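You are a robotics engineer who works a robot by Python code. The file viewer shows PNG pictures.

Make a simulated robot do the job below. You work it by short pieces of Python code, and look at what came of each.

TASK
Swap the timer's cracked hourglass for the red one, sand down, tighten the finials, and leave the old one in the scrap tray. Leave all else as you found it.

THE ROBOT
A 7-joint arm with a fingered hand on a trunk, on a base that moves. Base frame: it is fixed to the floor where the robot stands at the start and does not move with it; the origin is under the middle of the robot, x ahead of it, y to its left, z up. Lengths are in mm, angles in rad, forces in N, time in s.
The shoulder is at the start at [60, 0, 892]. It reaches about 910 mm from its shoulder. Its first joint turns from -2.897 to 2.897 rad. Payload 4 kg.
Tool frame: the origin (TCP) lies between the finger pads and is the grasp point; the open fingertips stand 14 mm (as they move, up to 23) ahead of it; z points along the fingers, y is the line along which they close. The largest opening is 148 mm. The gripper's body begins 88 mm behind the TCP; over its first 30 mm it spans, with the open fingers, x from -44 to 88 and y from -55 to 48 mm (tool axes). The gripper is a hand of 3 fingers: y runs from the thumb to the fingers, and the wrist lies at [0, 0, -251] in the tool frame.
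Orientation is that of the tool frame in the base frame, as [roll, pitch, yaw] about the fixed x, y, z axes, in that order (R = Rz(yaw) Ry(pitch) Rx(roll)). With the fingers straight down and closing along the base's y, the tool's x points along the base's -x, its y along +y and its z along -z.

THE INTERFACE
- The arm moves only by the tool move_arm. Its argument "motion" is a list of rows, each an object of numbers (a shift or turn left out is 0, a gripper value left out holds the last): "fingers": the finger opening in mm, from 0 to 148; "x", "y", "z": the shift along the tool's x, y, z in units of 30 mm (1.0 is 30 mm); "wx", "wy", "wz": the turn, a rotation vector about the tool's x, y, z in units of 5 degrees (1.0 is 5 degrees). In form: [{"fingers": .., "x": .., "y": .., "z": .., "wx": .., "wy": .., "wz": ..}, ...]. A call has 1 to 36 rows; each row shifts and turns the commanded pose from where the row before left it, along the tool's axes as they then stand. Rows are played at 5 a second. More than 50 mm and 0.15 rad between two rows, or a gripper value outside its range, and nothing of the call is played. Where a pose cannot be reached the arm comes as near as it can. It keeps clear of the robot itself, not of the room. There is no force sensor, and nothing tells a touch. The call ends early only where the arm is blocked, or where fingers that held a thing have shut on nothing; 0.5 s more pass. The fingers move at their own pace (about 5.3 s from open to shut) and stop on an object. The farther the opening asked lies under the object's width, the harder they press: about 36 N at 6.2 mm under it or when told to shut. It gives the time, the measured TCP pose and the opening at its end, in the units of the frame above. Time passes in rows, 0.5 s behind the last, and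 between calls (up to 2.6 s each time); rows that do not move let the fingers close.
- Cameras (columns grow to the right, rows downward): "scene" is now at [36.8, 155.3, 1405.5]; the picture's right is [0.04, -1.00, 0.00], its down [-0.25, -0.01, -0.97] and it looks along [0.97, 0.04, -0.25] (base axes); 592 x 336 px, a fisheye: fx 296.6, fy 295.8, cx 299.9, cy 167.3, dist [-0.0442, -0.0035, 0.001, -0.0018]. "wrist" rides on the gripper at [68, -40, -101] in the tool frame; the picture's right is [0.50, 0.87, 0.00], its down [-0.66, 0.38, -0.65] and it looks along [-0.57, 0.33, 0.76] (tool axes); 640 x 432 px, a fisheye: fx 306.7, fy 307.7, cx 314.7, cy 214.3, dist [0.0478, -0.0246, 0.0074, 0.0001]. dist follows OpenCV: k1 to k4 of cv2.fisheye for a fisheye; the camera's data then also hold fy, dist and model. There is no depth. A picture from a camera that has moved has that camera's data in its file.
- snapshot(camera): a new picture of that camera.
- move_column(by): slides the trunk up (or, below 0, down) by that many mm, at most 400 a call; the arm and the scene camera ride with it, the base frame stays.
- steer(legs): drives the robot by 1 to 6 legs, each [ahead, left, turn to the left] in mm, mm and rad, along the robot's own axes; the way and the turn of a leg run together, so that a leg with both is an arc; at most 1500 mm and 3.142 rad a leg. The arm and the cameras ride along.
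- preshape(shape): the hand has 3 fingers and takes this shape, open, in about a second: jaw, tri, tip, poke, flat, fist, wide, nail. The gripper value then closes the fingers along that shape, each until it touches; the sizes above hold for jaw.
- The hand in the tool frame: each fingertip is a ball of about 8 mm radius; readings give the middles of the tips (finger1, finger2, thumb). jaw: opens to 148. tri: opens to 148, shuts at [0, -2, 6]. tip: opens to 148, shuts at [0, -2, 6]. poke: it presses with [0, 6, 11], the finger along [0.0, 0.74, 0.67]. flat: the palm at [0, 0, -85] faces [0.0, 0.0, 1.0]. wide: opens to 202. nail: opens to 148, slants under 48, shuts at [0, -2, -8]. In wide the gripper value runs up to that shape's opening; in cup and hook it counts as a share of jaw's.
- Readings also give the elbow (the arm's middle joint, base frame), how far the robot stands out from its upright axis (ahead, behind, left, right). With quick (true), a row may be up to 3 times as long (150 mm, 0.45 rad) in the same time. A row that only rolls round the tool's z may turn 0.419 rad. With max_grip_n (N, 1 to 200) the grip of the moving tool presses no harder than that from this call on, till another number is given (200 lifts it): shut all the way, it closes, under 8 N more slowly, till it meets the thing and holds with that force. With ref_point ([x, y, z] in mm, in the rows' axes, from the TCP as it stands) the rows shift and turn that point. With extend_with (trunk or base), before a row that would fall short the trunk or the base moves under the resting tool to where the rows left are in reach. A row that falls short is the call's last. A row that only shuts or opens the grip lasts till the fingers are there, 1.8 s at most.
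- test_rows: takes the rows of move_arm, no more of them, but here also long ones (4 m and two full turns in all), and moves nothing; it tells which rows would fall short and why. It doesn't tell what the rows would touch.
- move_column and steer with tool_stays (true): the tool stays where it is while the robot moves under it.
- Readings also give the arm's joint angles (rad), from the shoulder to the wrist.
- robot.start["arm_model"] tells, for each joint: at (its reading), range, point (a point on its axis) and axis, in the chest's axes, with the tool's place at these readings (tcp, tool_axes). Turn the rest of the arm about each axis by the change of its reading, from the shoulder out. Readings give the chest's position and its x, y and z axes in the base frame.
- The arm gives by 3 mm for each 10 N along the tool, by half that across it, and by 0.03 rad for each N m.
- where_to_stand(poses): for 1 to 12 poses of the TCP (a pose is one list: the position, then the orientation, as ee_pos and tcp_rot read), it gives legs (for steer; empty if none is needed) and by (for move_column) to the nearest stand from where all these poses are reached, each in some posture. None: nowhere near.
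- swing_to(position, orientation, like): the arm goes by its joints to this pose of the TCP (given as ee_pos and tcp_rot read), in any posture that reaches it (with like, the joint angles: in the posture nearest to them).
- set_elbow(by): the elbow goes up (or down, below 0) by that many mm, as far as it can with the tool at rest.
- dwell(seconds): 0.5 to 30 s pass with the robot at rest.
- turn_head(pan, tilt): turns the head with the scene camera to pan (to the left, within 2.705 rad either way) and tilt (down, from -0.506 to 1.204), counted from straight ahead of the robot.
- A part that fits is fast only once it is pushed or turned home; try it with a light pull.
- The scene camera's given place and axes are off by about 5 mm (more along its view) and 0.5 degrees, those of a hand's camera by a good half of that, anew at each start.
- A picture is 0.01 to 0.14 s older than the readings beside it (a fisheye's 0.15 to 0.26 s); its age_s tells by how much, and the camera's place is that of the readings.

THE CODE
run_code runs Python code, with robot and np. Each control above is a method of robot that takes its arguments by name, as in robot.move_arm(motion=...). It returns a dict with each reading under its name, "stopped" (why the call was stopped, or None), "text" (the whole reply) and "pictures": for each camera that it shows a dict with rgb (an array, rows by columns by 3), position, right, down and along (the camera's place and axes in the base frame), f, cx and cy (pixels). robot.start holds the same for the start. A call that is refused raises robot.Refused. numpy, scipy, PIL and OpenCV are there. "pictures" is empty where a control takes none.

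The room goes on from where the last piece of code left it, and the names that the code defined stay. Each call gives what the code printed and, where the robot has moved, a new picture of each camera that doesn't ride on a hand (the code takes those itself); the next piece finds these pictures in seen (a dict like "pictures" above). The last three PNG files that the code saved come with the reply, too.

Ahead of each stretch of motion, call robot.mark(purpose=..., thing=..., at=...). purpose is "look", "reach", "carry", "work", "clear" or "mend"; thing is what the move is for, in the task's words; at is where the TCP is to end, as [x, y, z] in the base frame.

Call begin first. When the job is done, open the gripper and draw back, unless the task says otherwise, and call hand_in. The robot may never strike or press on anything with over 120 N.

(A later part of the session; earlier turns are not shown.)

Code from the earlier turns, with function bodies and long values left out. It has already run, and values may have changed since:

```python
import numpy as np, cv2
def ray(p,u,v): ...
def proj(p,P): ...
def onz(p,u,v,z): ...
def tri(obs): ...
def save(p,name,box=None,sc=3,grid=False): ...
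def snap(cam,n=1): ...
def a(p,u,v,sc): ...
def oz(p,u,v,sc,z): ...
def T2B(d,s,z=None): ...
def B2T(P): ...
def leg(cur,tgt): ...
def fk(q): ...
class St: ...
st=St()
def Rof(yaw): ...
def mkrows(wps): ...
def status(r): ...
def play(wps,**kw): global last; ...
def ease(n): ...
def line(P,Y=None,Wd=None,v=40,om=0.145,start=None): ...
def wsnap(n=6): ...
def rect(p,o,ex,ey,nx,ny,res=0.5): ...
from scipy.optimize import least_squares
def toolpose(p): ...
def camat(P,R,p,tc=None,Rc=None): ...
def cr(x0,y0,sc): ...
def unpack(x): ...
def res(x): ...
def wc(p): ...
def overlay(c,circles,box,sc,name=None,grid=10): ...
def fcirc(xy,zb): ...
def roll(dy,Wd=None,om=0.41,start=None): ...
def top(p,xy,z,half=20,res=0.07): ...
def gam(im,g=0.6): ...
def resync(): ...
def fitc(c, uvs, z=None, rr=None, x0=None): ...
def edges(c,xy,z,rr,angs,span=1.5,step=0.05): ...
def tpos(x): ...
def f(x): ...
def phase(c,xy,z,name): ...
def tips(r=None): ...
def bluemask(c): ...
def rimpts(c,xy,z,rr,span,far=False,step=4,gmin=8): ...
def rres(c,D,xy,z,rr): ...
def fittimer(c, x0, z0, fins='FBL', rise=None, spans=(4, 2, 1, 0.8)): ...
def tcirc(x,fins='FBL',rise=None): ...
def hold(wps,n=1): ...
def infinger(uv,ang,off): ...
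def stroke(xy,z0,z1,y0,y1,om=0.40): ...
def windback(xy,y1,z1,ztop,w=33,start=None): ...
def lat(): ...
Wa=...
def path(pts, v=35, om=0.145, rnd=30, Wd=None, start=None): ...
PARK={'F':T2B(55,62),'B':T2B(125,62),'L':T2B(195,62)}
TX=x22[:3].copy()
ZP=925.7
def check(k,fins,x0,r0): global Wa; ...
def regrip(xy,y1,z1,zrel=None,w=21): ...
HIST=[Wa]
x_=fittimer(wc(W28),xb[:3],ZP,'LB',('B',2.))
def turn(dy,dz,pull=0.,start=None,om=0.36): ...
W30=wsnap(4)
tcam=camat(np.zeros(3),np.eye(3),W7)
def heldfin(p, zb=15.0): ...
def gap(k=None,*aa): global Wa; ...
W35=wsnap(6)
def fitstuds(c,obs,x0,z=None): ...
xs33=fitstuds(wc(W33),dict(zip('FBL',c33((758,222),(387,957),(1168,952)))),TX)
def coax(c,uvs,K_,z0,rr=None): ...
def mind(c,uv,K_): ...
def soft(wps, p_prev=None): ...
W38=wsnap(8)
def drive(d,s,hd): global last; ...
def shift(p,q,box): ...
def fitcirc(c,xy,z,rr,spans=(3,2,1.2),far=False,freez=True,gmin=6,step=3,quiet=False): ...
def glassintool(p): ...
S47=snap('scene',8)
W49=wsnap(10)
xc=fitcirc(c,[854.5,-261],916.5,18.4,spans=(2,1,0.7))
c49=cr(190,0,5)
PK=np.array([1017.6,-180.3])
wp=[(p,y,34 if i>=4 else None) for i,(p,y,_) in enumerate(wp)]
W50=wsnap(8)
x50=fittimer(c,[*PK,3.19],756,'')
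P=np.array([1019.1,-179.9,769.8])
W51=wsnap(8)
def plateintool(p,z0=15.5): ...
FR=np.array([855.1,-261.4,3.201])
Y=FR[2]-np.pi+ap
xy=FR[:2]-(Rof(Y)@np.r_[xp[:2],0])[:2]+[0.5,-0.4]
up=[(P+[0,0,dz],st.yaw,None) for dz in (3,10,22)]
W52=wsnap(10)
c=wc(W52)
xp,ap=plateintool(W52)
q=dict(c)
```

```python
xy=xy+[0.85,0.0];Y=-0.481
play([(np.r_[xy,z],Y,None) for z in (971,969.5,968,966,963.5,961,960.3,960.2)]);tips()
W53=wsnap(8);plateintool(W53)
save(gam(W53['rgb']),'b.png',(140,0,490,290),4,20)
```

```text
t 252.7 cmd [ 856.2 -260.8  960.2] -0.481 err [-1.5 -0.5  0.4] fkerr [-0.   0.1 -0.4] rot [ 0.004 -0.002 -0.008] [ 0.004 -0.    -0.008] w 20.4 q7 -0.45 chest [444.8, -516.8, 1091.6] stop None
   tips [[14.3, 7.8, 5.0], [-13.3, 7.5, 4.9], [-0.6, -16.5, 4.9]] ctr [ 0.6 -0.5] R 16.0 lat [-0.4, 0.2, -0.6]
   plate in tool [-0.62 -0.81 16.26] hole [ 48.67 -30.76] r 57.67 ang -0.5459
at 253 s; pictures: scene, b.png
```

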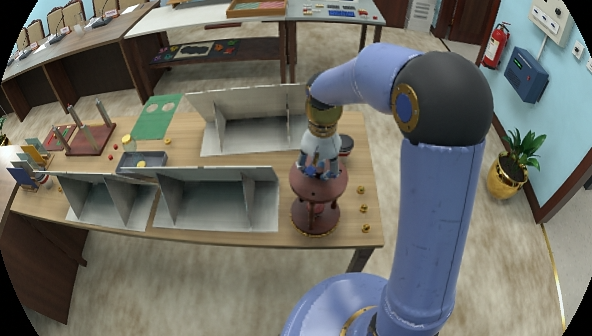

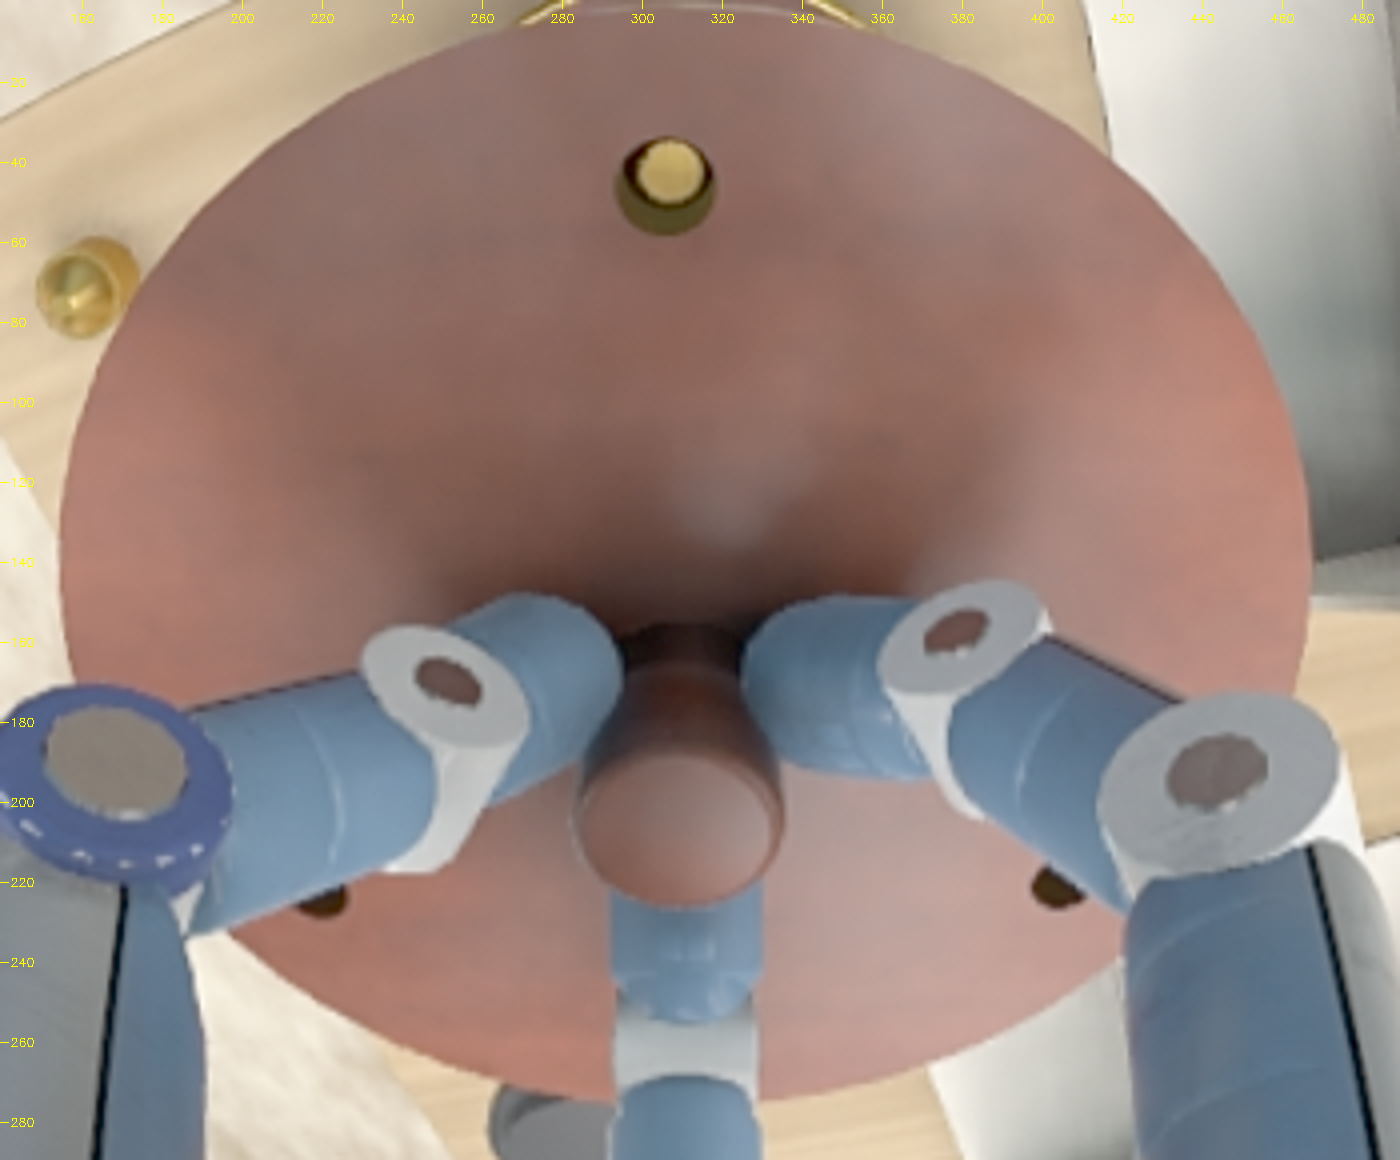

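```python
xy=xy+[0.2,0]
play([(np.r_[xy,z],Y,None) for z in (958,954.5,951,948,945,942.5,941,940.6,940.5)]);tips()
W54=wsnap(8);plateintool(W54);x54=fittimer(wc(W54),FR,ZP,'')
overlay(wc(W54),tcirc(x54,'')+[(v,936.5,3.1) for v in tpos(FR).values()],(120,0,520,300),4,'b.png',20);
```

```text
t 254.6 cmd [ 856.4 -260.8  940.5] -0.481 err [-1.6  0.3 -0.2] fkerr [-0.1  1.   1. ] rot [ 0.004 -0.002 -0.008] [ 0.004 -0.002 -0.005] w 20.4 q7 -0.445 chest [444.7, -516.9, 1091.7] stop None
   tips [[14.3, 7.8, 5.0], [-13.3, 7.5, 4.9], [-0.6, -16.5, 4.9]] ctr [ 0.6 -0.5] R 16.0 lat [-0.4, 0.2, -0.6]
   plate in tool [-0.7  -0.92 16.02] hole [ 48.3  -31.42] r 57.71 ang -0.5569
timer [ 856.061 -261.334  -22.782  924.751    0.   ] n [82] med 0.08 {'F': array([ 815.3, -220.1]), 'B': array([ 840.7, -317.3]), 'L': array([ 912.2, -246.6])}
at 255 s; pictures: scene, b.png
```

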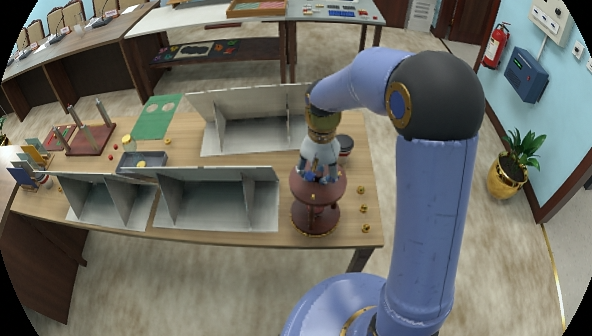

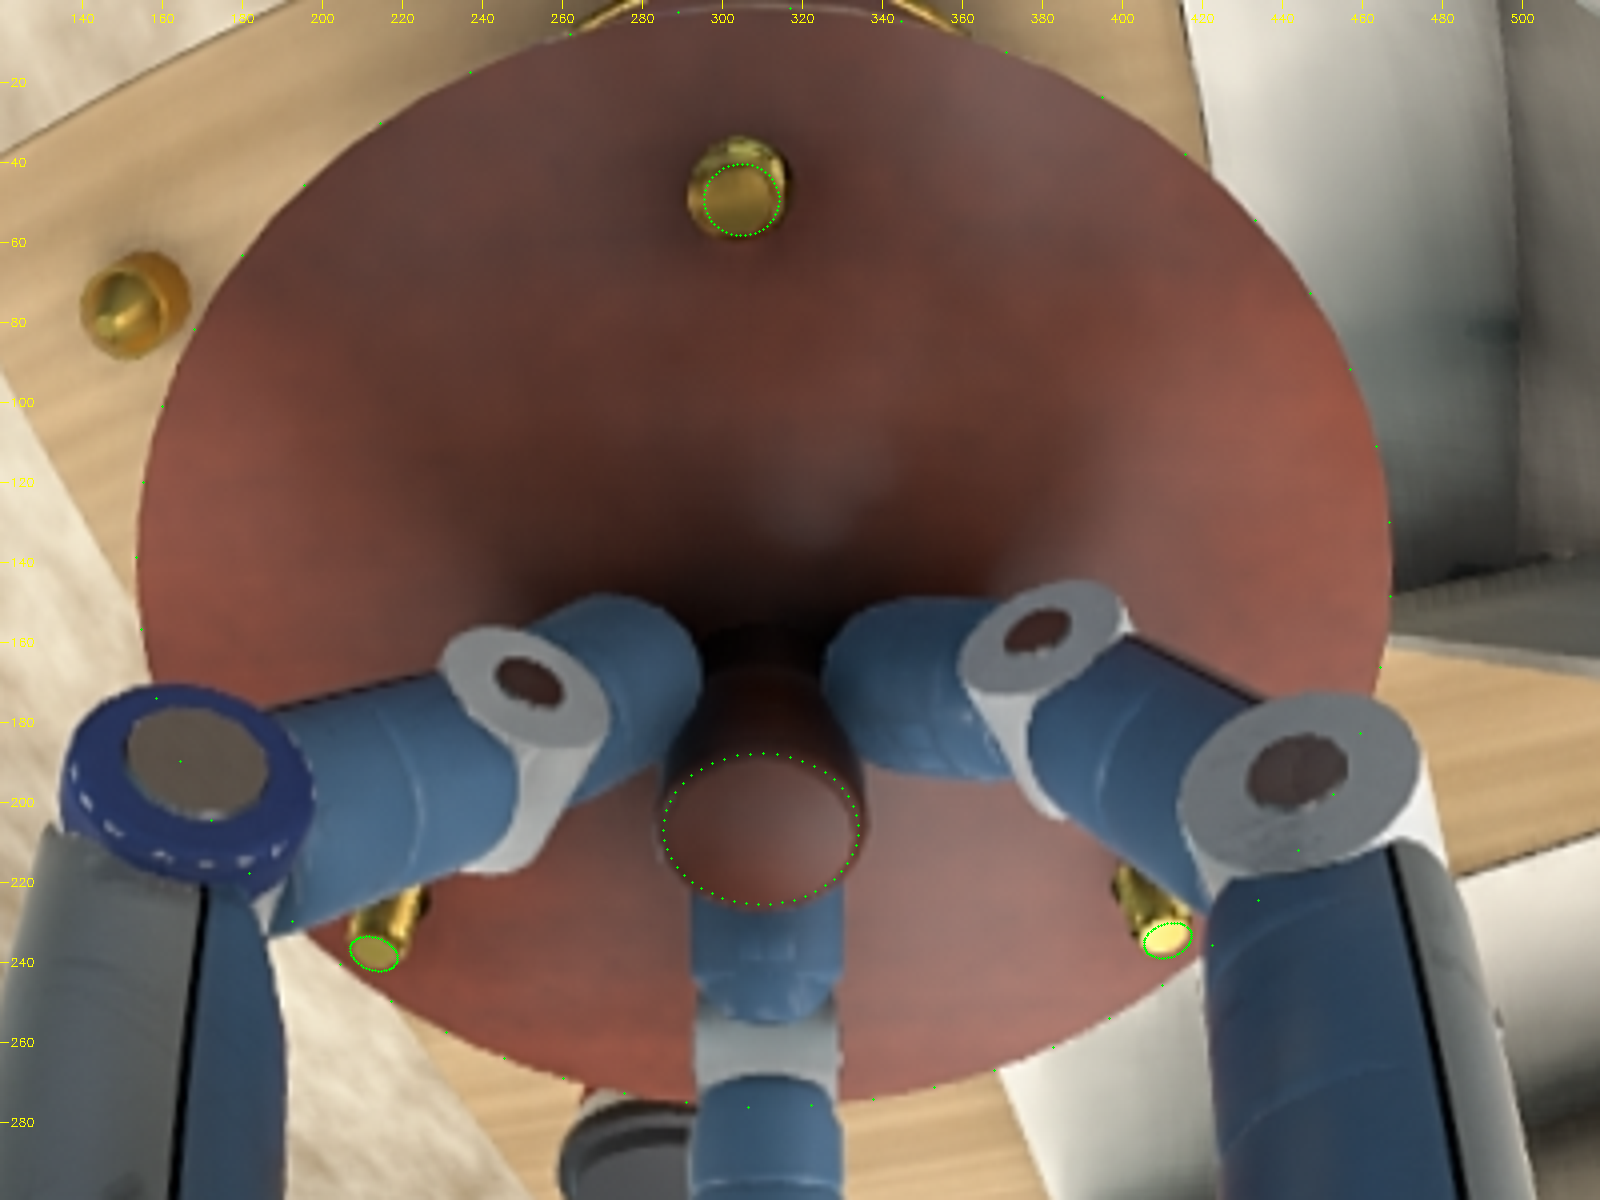

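```python
st.yaw-=0.004
play([(st.p+[0,0,0.6],st.yaw,36)])
W55=wsnap(8);x55=fittimer(wc(W55),FR,ZP,'')
def findfin(c,xy,zb):
    best=None
    for g in [(0,0),(1.5,0),(-1.5,0),(0,1.5),(0,-1.5)]:
        q=np.array(xy,float)+g
        for sp in (1.5,1,0.7):
            D1=rimpts(c,q,zb+14.8,12.8,sp,far=True,step=4,gmin=5)
            n=c['position'][:2]-q;a0=np.arctan2(n[1],n[0]);e=edges(c,q,zb,12.8,a0+np.radians(np.arange(-70,71,4)),span=sp,step=sp/40);m=bluemask(c)
            e=e[(e[:,2]>4)&(~m[e[:,4].round().astype(int),e[:,3].round().astype(int)])];D2=np.array([ray(c,u,v) for u,v in e[:,3:5]]).reshape(-1,3)
            s_=least_squares(lambda q:np.r_[rres(c,D1,q,zb+14.8,12.8),rres(c,D2,q,zb,12.8)],q,loss='cauchy',f_scale=sp/4);q=s_.x
        sc=(abs(s_.fun)<0.35).sum()
        if best is None or sc>best[0]: best=(sc,q)
    print('   finial at',best[1].round(1),best[0]);return best[1]
robot.mark(purpose='reach',thing='left rear finial',at=[*PARK['L'].tolist(),754])
up=[(st.p+[0,0,dz],st.yaw,None) for dz in (5,16)]
wp=up+path([(np.r_[st.p[:2],992],-0.3),(T2B(180,75,990),0.5),(T2B(195,62,890),1.0),(T2B(195,62,782),1.35)],v=35,start=up[-1][:2])
play(soft(wp))
W56=wsnap(8);c=wc(W56);ZT=739.3;q=findfin(c,PARK['L'],ZT)
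overlay(c,fcirc(q,ZT),(230,90,400,240),6,'b.png');
```

```text
t 256.1 cmd [ 856.4 -260.8  941.1] -0.485 err [-1.5  0.4 -1.3] fkerr [-0.3  0.8 -0.6] rot [ 0.004 -0.003 -0.004] [ 0.003 -0.    -0.003] w 38.0 q7 -0.443 chest [444.8, -516.9, 1091.6] stop None
timer [ 856.07  -261.397    3.2    924.3      0.   ] n [87] med 0.08 {'F': array([ 798.2, -264.8]), 'B': array([ 888. , -309.8]), 'L': array([ 882.1, -209.6])}
t 260.2 cmd [ 986.8 -380.5  782. ] 1.35 err [-0.   1.  -0.6] fkerr [-2.2  1.  -0.9] rot [-0.001  0.001  0.003] [0.001 0.003 0.002] w 34.6 q7 -2.389 chest [443.5, -516.8, 1092.8] stop None
   finial at [ 987.6 -378.3] 86
at 260 s; pictures: scene, b.png
```

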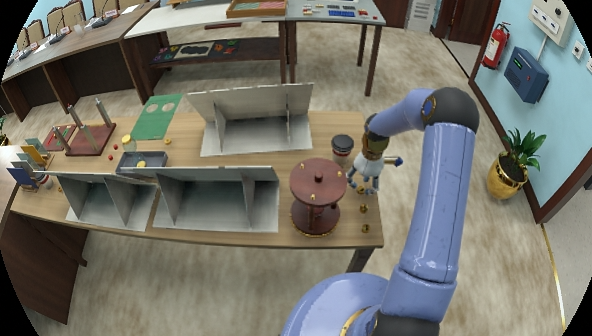

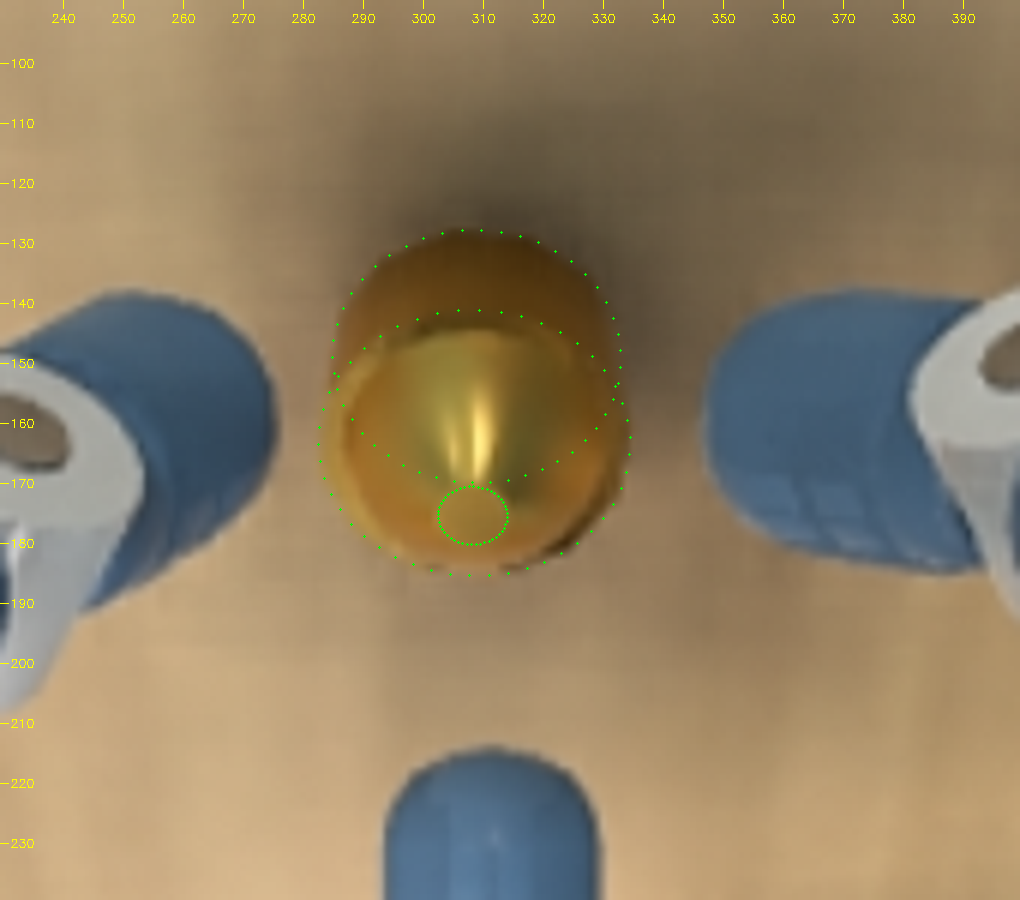

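```python
def pickfin(q,Wp):
    err=toolpose(Wp)[0]-st.p;P=np.r_[q,ZT+14.5]-err
    play(soft(line(P,v=12))+[(P,st.yaw,21)],max_grip_n=7);tips();assert last['width']>21
    return P
P=pickfin(q,W56)
SX=tpos(FR);ZP=925.0
robot.mark(purpose='carry',thing='left rear finial',at=[*SX['L'].tolist(),945])
xy=SX['L']+[0.6,-0.3]
up=[(P+[0,0,dz],st.yaw,None) for dz in (4,14)]
play(soft(up+path([(np.r_[P[:2],900],1.65),(T2B(190,70,990),1.95),(np.r_[xy,992],2.6),(np.r_[xy,968],2.7)],v=35,rnd=25,start=up[-1][:2])));tips()
W57=wsnap(8);c=wc(W57);hf=heldfin(W57,14.5);x57=fittimer(c,FR,ZP,'')
q_=dict(c);q_['rgb']=gam(c['rgb'],.7)
overlay(q_,[(v,936.2,3.1) for v in SX.values()]+[(SX['L'],ZP,4)],(260,100,520,290),6,'b.png');
```

```text
t 262.7 cmd [ 988.3 -378.9  754.3] 1.35 err [-1.5  0.7 -0.4] fkerr [-1.4  1.   0.2] rot [-0.001  0.001  0.001] [0.001 0.    0.   ] w 23.9 q7 -2.374 chest [443.4, -516.9, 1092.8] stop None
   tips [[16.6, 9.2, 5.2], [-16.0, 8.1, 5.3], [-0.2, -17.6, 4.7]] ctr [0.6 0.6] R 18.2 lat [-0.3, 1.0, -0.2]
t 266.6 cmd [ 881.7 -209.8  968. ] 2.7 err [-0.9 -0.8  0.1] fkerr [-1.4 -0.1  0.3] rot [-0.001  0.004 -0.   ] [-0.     0.001 -0.001] w 23.9 q7 -3.016 chest [443.5, -516.8, 1092.9] stop None
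   tips [[16.6, 9.2, 5.2], [-16.0, 8.1, 5.3], [-0.2, -17.6, 4.7]] ctr [0.6 0.6] R 18.2 lat [-0.3, 1.0, -0.2]
   finial in tool [-0.2  0. ] side -0.1 toward cam -0.2 world [-0.2  0.1] 41
timer [ 855.488 -260.99     3.174  925.376    0.   ] n [51] med 0.07 {'F': array([ 797.5, -262.9]), 'B': array([ 886.1, -310.2]), 'L': array([ 882.8, -209.8])}
at 267 s; pictures: scene, b.png
```

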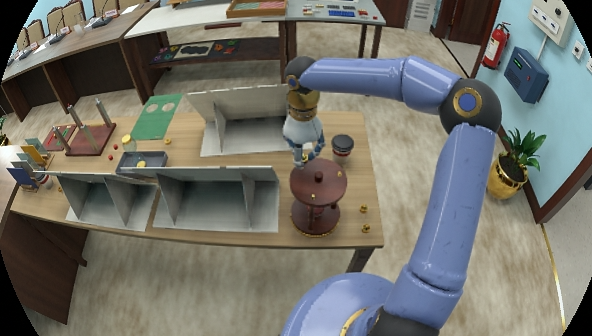

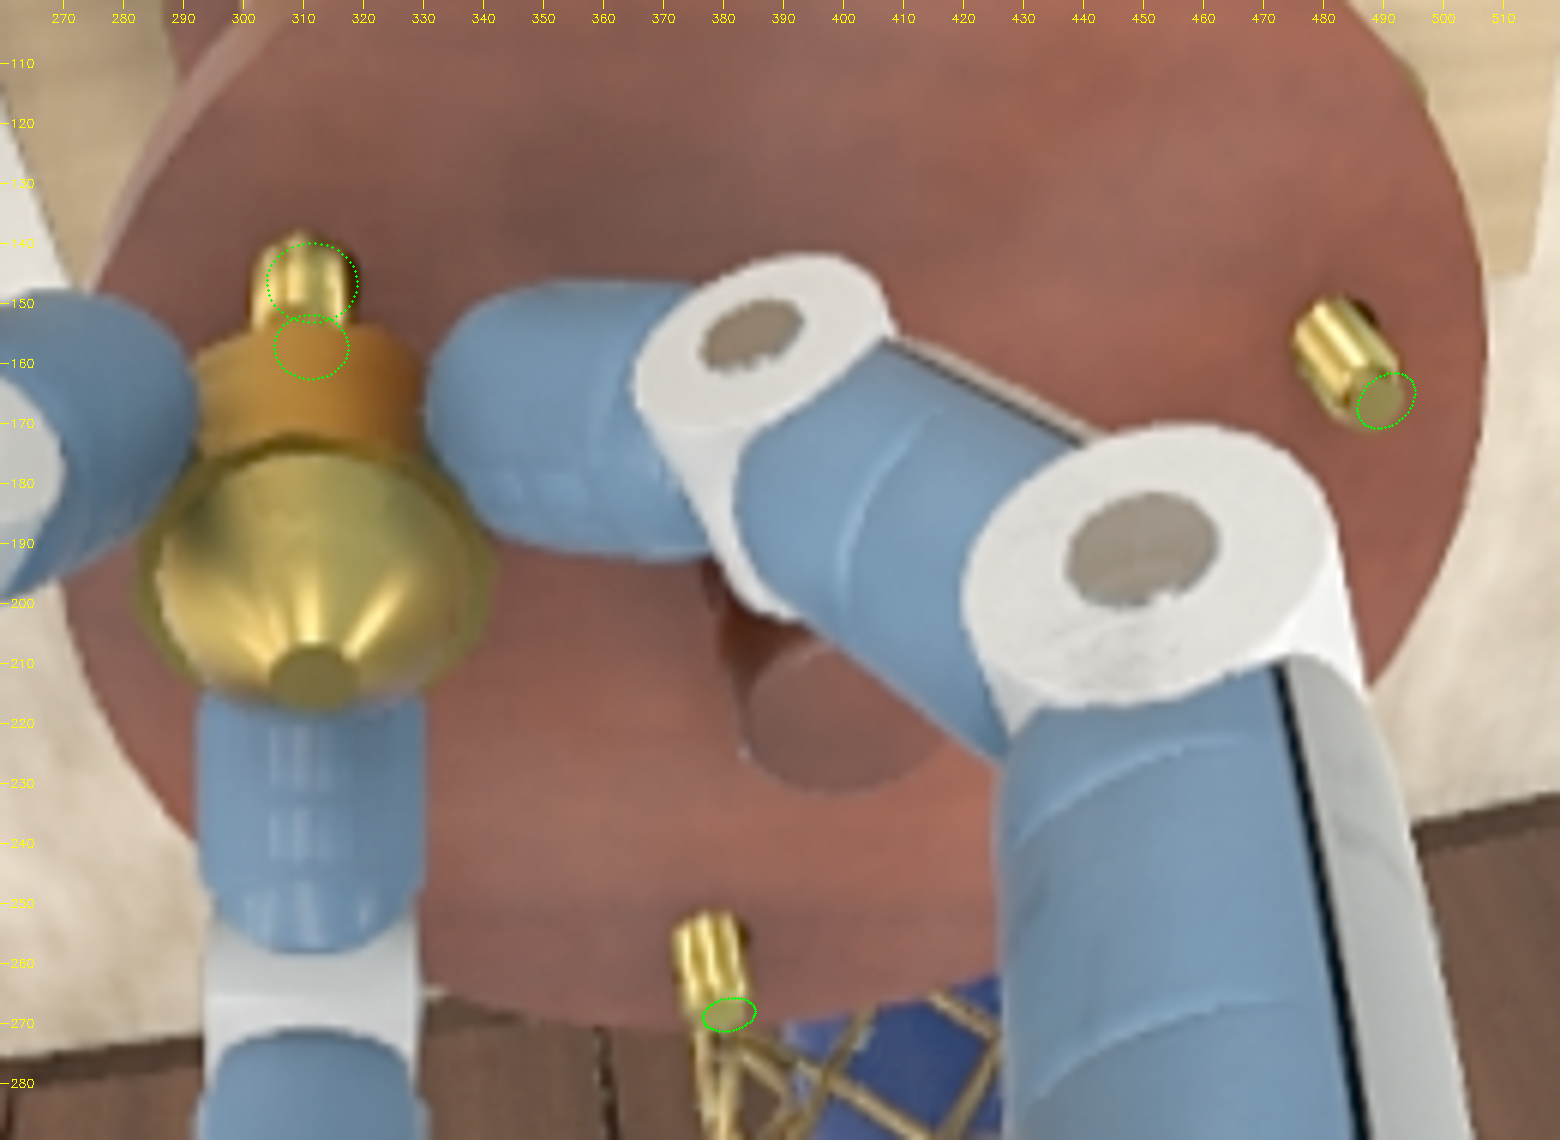

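```python
def fitstuds2(c,tops,bases,x0):
    def f(x):
        t=tpos(x);return np.concatenate([proj(c,np.r_[t[k],x[3]])-uv for k,uv in tops.items()]+[proj(c,np.r_[t[k],x[3]-11.2])-uv for k,uv in bases.items()])
    s_=least_squares(f,np.r_[x0[:3],936]);print('studs',s_.x.round(3),s_.fun.round(1),tpos(s_.x));return s_.x
xs=fitstuds2(c,{'F':(380.2,268.2),'B':(489.4,166.1)},{'L':(309.6,145.3)},FR)
sL=onz(c,309.6,145.3,x57[3])[:2];print(sL)
Pt,Rt=toolpose(W57);fw=(Pt+Rt@np.r_[hf,14.5])[:2];print(fw)
xy=st.p[:2]+(sL+tpos(xs)['L'])/2-fw;print(xy)
play([(np.r_[xy,z],st.yaw,None) for z in (965,960,955,952,949.5,947.3,945.5,944.3,943.9,943.8)]);tips();gap();
save(gam(Wa['rgb'],.7),'b.png',(200,80,540,320),4,20)
```

```text
studs [ 855.614 -260.393    3.198  936.28 ] [-0.6  0.1  0.2 -0.4  0.3  0.4] {'F': array([ 797.70747509, -263.68490273]), 'B': array([ 887.41833934, -308.89508781]), 'L': array([ 881.71607601, -208.59810783])}
[ 882.0754485  -208.43342373]
[ 880.66139627 -210.03535673]
[ 882.90096233 -208.31774547]
t 268.7 cmd [ 882.9 -208.3  943.8] 2.7 err [-1.4 -0.1  1.5] fkerr [-1.5  0.2  1.8] rot [ 0.001  0.003 -0.002] [ 0.003  0.001 -0.001] w 23.1 q7 -2.988 chest [443.1, -517.1, 1092.3] stop None
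   tips [[14.4, 9.8, 5.2], [-16.0, 8.1, 5.3], [-0.2, -17.3, 4.6]] ctr [-0.3  0.2] R 17.5 lat [1.3, 1.0, -0.2]
timer [ 855.504 -260.751    3.187  925.32     0.   ] n [55] med 0.07 {'F': array([ 797.6, -263.4]), 'B': array([ 886.7, -309.6]), 'L': array([ 882.2, -209.3])}
   TCP over plate 19.59
   finial in tool [-1.5  0.6] side -0.2 toward cam -1.6 world [-1.6  0.1] 48
at 269 s; pictures: scene, b.png
```

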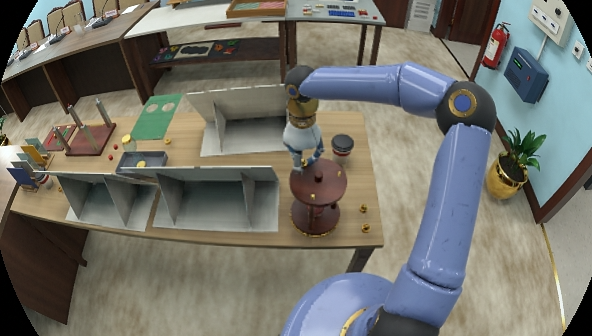

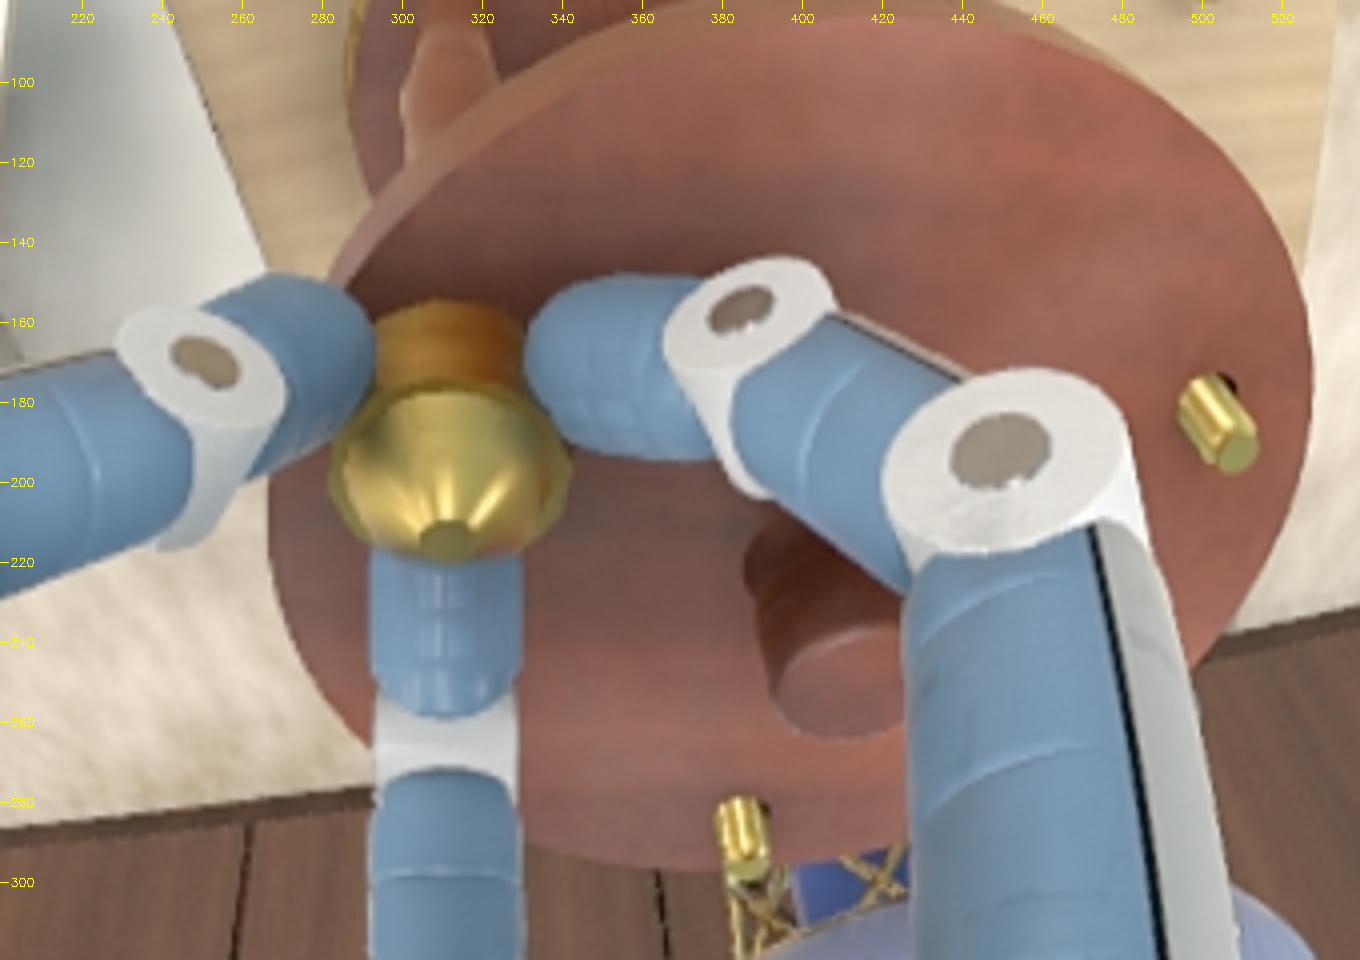

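```python
def studpts(c,xy,z,sp):
    # far half of a stud's top rim and its two flanks
    return rimpts(c,xy,z,3.2,sp,far=True,step=12,gmin=8)
def rise(p,k,done,r0,x0=None,show=None):
    c=wc(p);xp=fitcirc(c,FR[:2],ZP,74.7,spans=(4,2,1),far=True,quiet=True);z=xp[2]
    oth=[j for j in 'FBL' if j!=k];best=None
    def model(x):
        t=tpos(x);return [(t[k],z+14.8+x[3],12.8)]+[((t[j],z+14.8,12.8) if j in done else (t[j],z+11.1,3.25)) for j in oth]
    for da in (0,0.015,-0.015):
      for dr in (0,1.2,-1.2):
        x=np.r_[xp[:2],FR[2]+da,r0+dr]
        for sp in (1.3,0.9,0.7):
            Ds=[rimpts(c,*m,span=sp,far=True,step=5 if m[2]>5 else 12,gmin=7) for m in model(x)]
            s_=least_squares(lambda x:np.concatenate([rres(c,D,*m) for D,m in zip(Ds,model(x))]+[(x[:2]-xp[:2])*0.15]),x,loss='cauchy',f_scale=sp/4,x_scale=[1,1,.02,1]);x=s_.x
        sc=(abs(s_.fun)<0.2).sum()
        if best is None or sc>best[0]: best=(sc,x,[len(D) for D in Ds])
    x=best[1];print('   frame',x[:3].round(3),'plate',xp.round(1),'RISE',x[3].round(2),best[0],best[2],'TCP over plate',(toolpose(p)[0][2]-z).round(1),'axis-TCP',(tpos(x)[k]-toolpose(p)[0][:2]).round(1))
    if show:
        t=tpos(x);q=dict(c);q['rgb']=gam(c['rgb'],.7)
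        overlay(q,fcirc(t[k],z+x[3])+model(x)[1:],show,3.5,'b.png',20)
    return x,z
rise(Wa,'L','',5.3)
xy=np.array([882.6,-208.5])
play(turn(-6.5,-1.2,start=(np.r_[xy,st.p[2]],st.yaw)));tips()
assert abs(lat()).max()<4 and last['width']>20
Wa=wsnap(6);rise(Wa,'L','',4.1,show=(100,0,560,320));
```

```text
frame [ 855.464 -259.862    3.2  ] plate [ 855.5 -260.7  925.3] RISE 5.67 40 [23, 15, 16] TCP over plate 19.6 axis-TCP [-0.4  0.2]
t 273.2 cmd [ 882.6 -208.5  942.6] -3.8 err [-1.2 -0.7 -0.1] fkerr [-1.5 -0.5  0.7] rot [0.004 0.004 0.002] [0.005 0.002 0.003] w 23.9 q7 2.714 chest [443.2, -516.9, 1092.3] stop None
   tips [[14.4, 9.8, 5.2], [-16.0, 8.1, 5.3], [-0.2, -17.3, 4.6]] ctr [-0.3  0.2] R 17.5 lat [1.3, 1.0, -0.2]
   frame [ 852.66  -259.367    3.161] plate [ 852.8 -260.3  925.2] RISE 3.85 40 [23, 15, 15] TCP over plate 17.6 axis-TCP [-1.1  0.3]
at 273 s; pictures: scene, b.png
```

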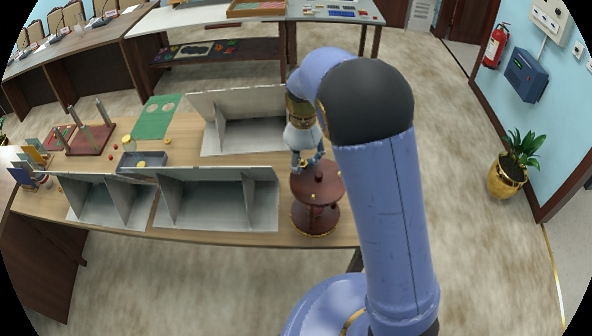

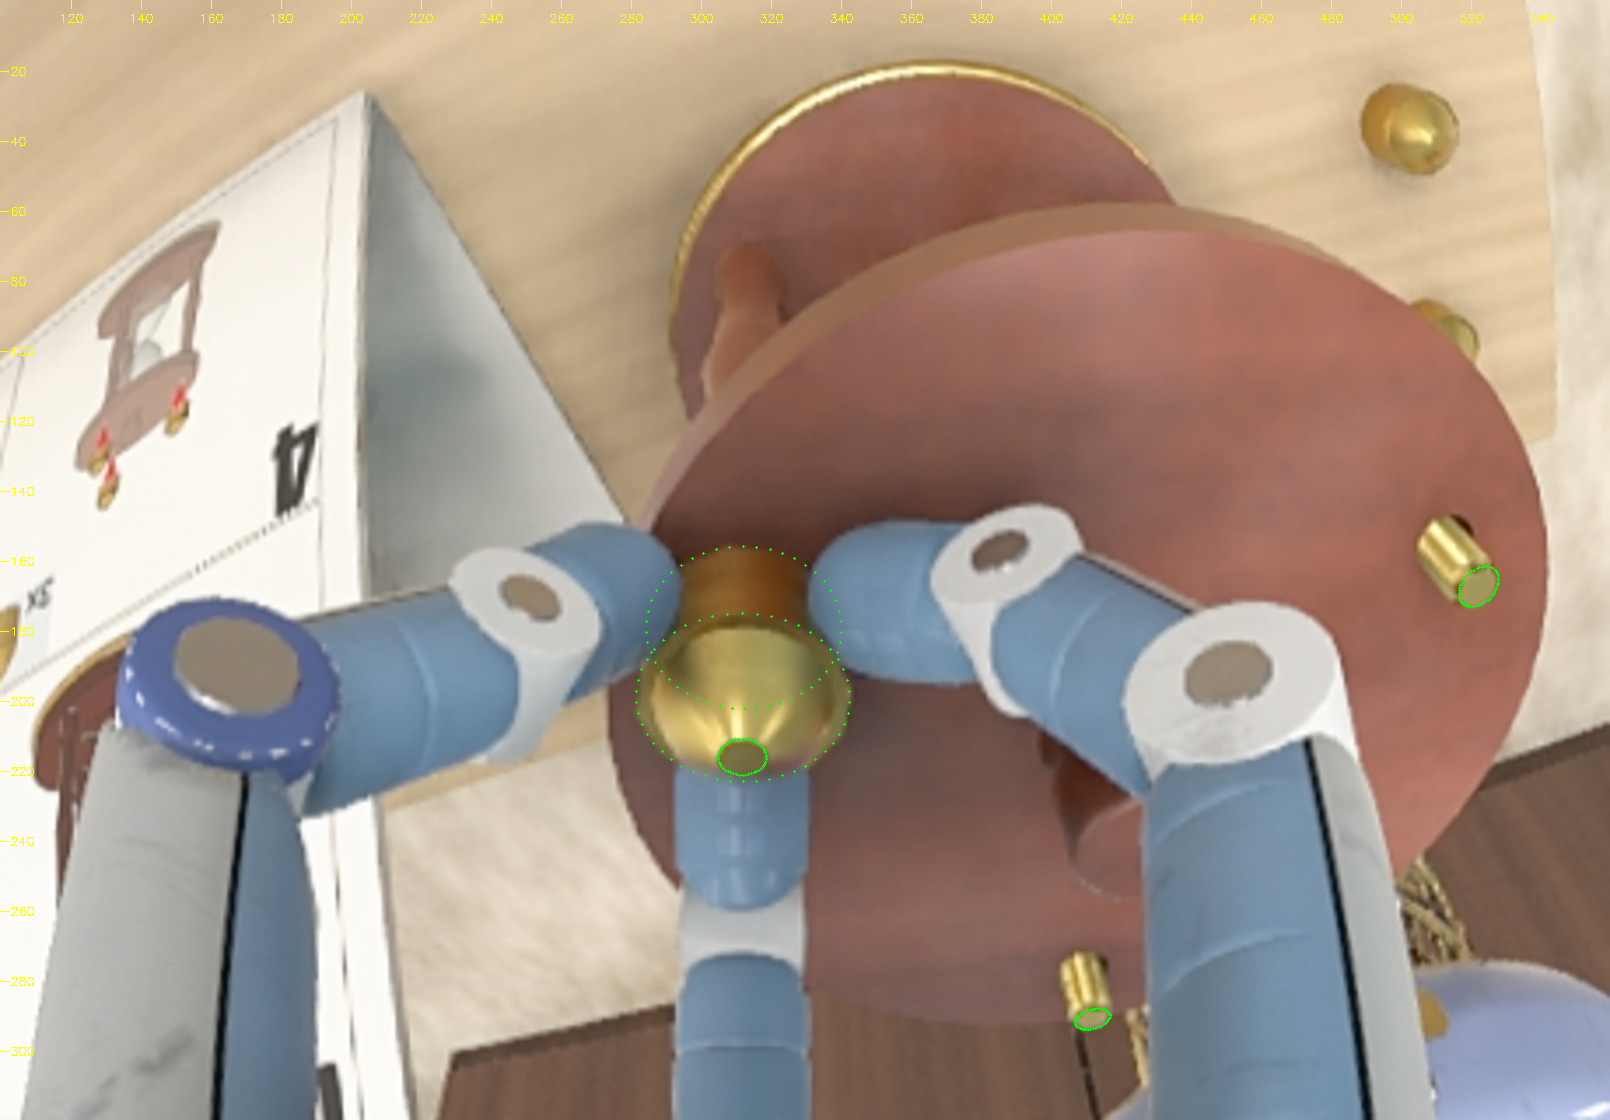

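```python
xy=np.array([882.3,-208.4]);r_=4.0
for it in (1,2):
    play(regrip(xy,2.7,940.2+r_,st.p[2]+0.5));tips()
    Wa=wsnap(6);x_,z_=rise(Wa,'L','',r_)
    play(turn(-6.5,-1.3));tips();r_-=1.29
    assert abs(lat()).max()<5 and last['width']>20
play(regrip(xy,2.7,940.2+r_,st.p[2]));tips()
Wa=wsnap(8);x_,z_=rise(Wa,'L','',r_,show=(100,0,560,320));
phase(wc(Wa),tpos(x_)['L'],z_+14.8+x_[3],'L');print(np.degrees(x_[2])%30)
print('reference when it was tight:');rise(W30,'L','',0);
```

```text
t 279.3 cmd [ 882.3 -208.4  944.2] 2.7 err [-0.8  0.3 -1.2] fkerr [-0.2  0.2 -0.4] rot [ 0.004  0.005 -0.001] [ 0.004  0.003 -0.001] w 23.9 q7 -3.0 chest [444.2, -517.2, 1092.4] stop None
   tips [[14.7, 8.9, 5.1], [-17.0, 9.5, 4.9], [-0.2, -17.3, 4.6]] ctr [-1.3  0.7] R 18.0 lat [0.4, 0.3, -0.2]
   frame [ 854.511 -260.691    3.207] plate [ 855.2 -261.3  926.2] RISE 3.43 38 [24, 14, 16] TCP over plate 17.5 axis-TCP [-1.8 -0.4]
t 283.8 cmd [ 882.3 -208.4  942.9] -3.8 err [ 0.1 -0.7 -1.1] fkerr [-0.3 -0.3 -1. ] rot [0.003 0.004 0.   ] [0.004 0.003 0.002] w 23.4 q7 2.714 chest [444.4, -517.2, 1092.1] stop None
   tips [[14.7, 8.9, 5.1], [-14.7, 9.4, 5.4], [-0.2, -17.3, 4.6]] ctr [-0.2  0. ] R 17.3 lat [0.4, -0.8, -0.2]
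t 289.8 cmd [ 882.3 -208.4  942.9] 2.7 err [-1.1 -0.3 -1.1] fkerr [-1.2 -0.7 -0.9] rot [-0.001  0.002 -0.   ] [0.    0.002 0.001] w 24.5 q7 -3.011 chest [444.5, -517.7, 1093.8] stop None
   tips [[15.6, 9.2, 5.7], [-16.6, 9.2, 5.0], [-0.2, -17.3, 4.6]] ctr [-0.5  0.8] R 18.1 lat [0.2, 0.3, -0.2]
   frame [ 855.229 -261.016    3.211] plate [ 855.9 -261.5  926.5] RISE 2.02 40 [24, 14, 15] TCP over plate 15.8 axis-TCP [-0.8 -0.2]
t 292.6 cmd [ 882.3 -208.4  941.6] -3.8 err [ 0.8  0.8 -0.1] fkerr [1.6 0.8 0.9] rot [-0.004 -0.002 -2.785] [-0.001 -0.001 -2.786] w 21.3 q7 -0.393 chest [444.1, -516.7, 1092.0] stop stopped in row 10: the held thing left the tool; the commanded pose is now the measured one
clock: 292.6
ee_pos: [883.1, -207.6, 941.5]
tcp_rot: [-3.139, -0.002, 2.84]
width: 21.3
shape: jaw
fingertips: [[17.9, 9.2, 6.2], [-16.2, 9.1, 5.2], [-0.2, -21.9, 6.7]]
joint angles: [0.016, 0.574, 0.443, 1.698, -0.293, 0.937, -0.393]
elbow: [692.8, -415.3, 1356.0]
joints allow a turn about the tool's z of: [4.363, -3.142]
trunk travel left (down, up): [-527.0, 63.0]
robot x, y, heading: [441.8, -512.2, 0.335]
stands out: [578.0, 350.0, 329.0, 307.0]
chest position: [444.1, -516.7, 1092.0]
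chest axes: [[0.9446, 0.3283, -0.0001], [-0.3283, 0.9446, -0.0001], [0.0001, 0.0001, 1.0]]
head pan, tilt: [-0.002, 0.902]
stopped in row 10: the held thing left the tool; the commanded pose is now the measured one
Traceback (most recent call last):
  File "code78", line 6, in <module>
    play(turn(-6.5,-1.3));tips();r_-=1.29
    ~~~~^^^^^^^^^^^^^^^^^
  File "code12", line 33, in play
    if r['stopped']: print(r['text']); raise RuntimeError('stopped')
                                       ^^^^^^^^^^^^^^^^^^^^^^^^^^^^^
RuntimeError: stopped
at 293 s; pictures: scene
```

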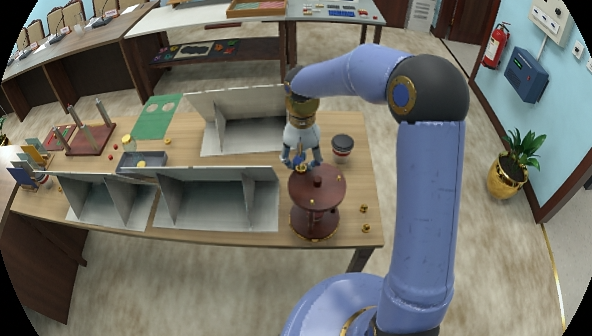

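```python
st.yaw=-0.30;resync()
Wa=wsnap(8);HIST.append(Wa);x_,z_=rise(Wa,'L','',1.6,show=(100,40,560,360));tips()
save(gam(Wa['rgb']),'a.png',(250,130,380,260),8,10)
```

```text
[ 883.49180639 -207.59654794  942.01842544] -0.3023682624208223 [-0.00127771  0.0017943  -0.00236826]
   frame [ 854.406 -260.093    3.22 ] plate [ 854.4 -260.1  926.1] RISE 1.8 9 [1, 0, 8] TCP over plate 15.9 axis-TCP [-4.1 -0.2]
   tips [[17.9, 9.2, 6.2], [-16.2, 9.1, 5.2], [-0.2, -21.9, 6.7]] ctr [ 0.9 -1.7] R 20.2 lat [-1.0, 0.2, -0.2]
at 293 s; pictures: b.png, a.png
```

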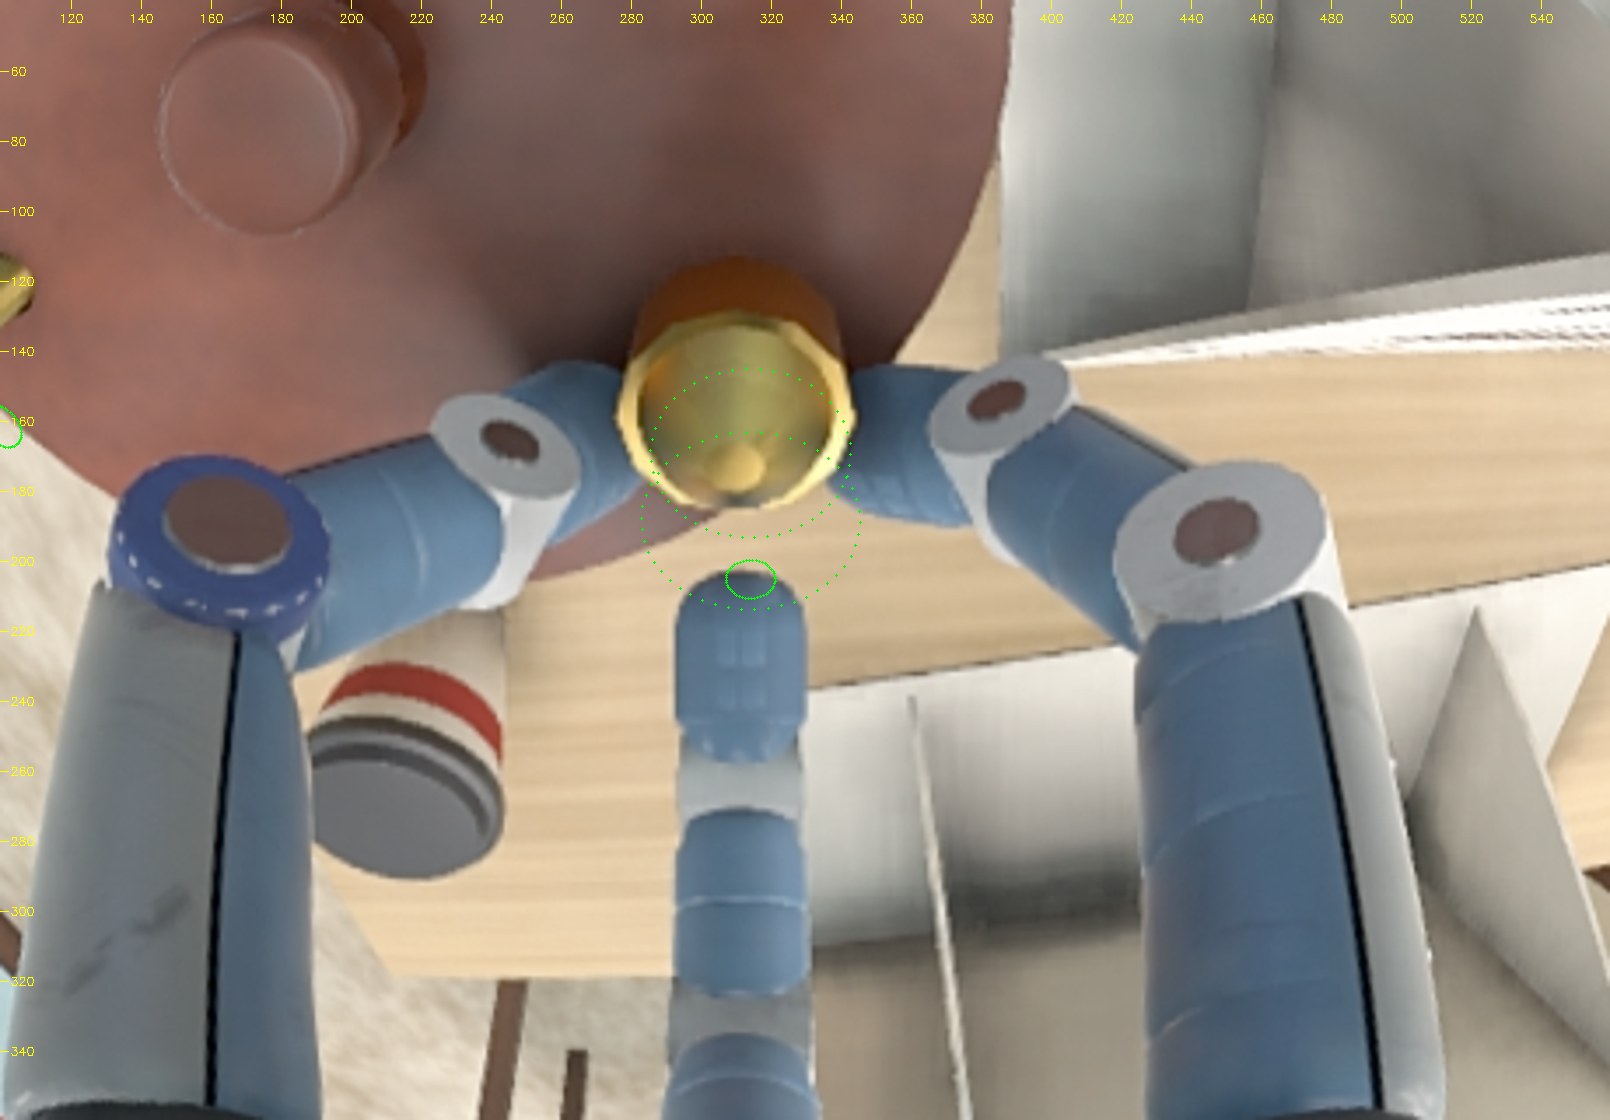

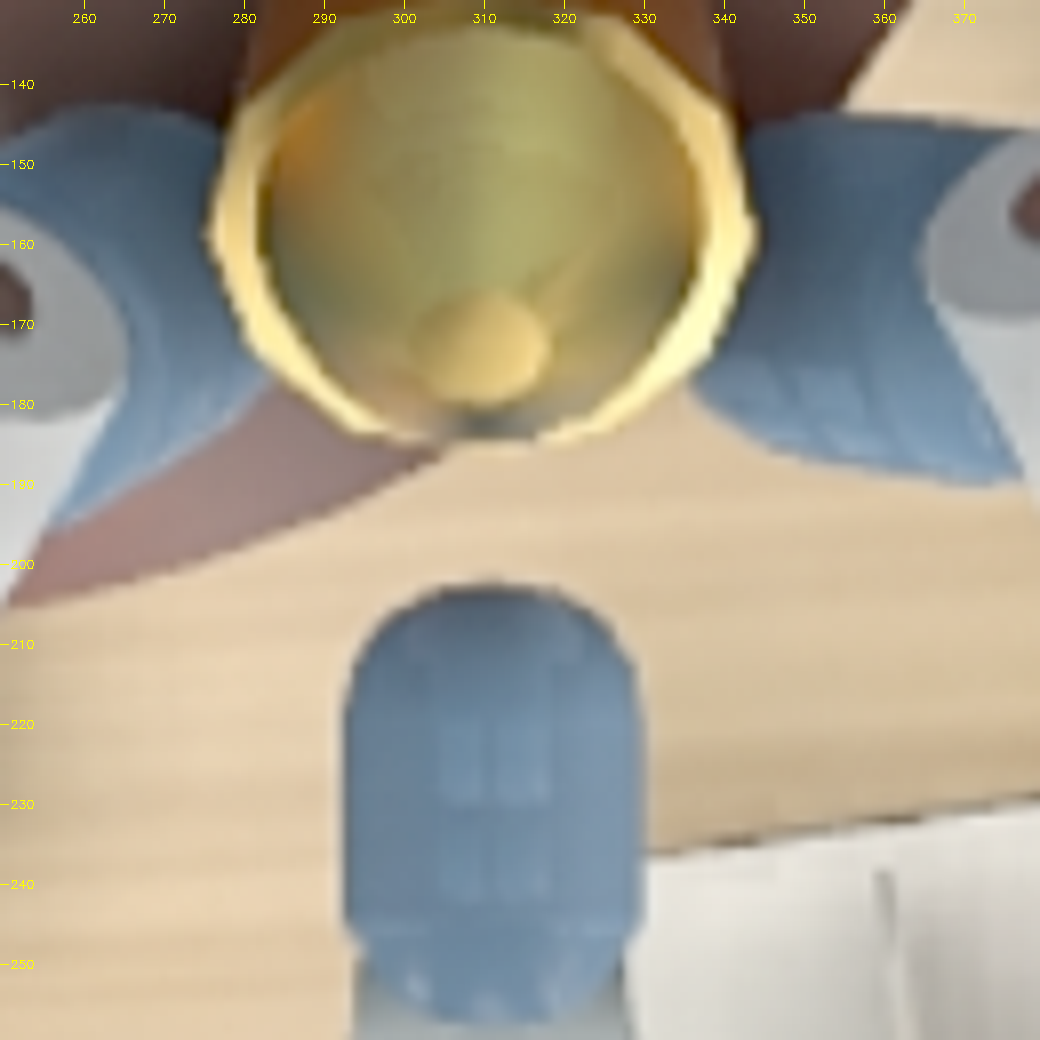

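```python
S60=snap('scene',8);c=wc(Wa)
save(np.hstack([S47['rgb'][145:250,275:360],S60['rgb'][145:250,275:360]]),'a.png',sc=9,grid=10)
K_=onz(c,171.5,78,ZP+23)[:2];L_=onz(c,309.6,173,ZP+24.7+1.6)[:2];print(K_,L_,np.linalg.norm(K_-L_))
xp=fitcirc(c,K_,ZP,74.7,spans=(4,2,1),far=True)
overlay(c,[(xp[:2],xp[2],74.7),(xp[:2],xp[2]+23,9.8)]+fcirc(L_,ZP+1.6),(0,0,640,432),2.5,'b.png',40);
```

```text
[ 840.51108823 -264.51325119] [ 866.26311495 -212.3154968 ] 58.204574075070404
circle [ 840.35 -264.21  924.98] 60 0.08
at 293 s; pictures: a.png, b.png
```

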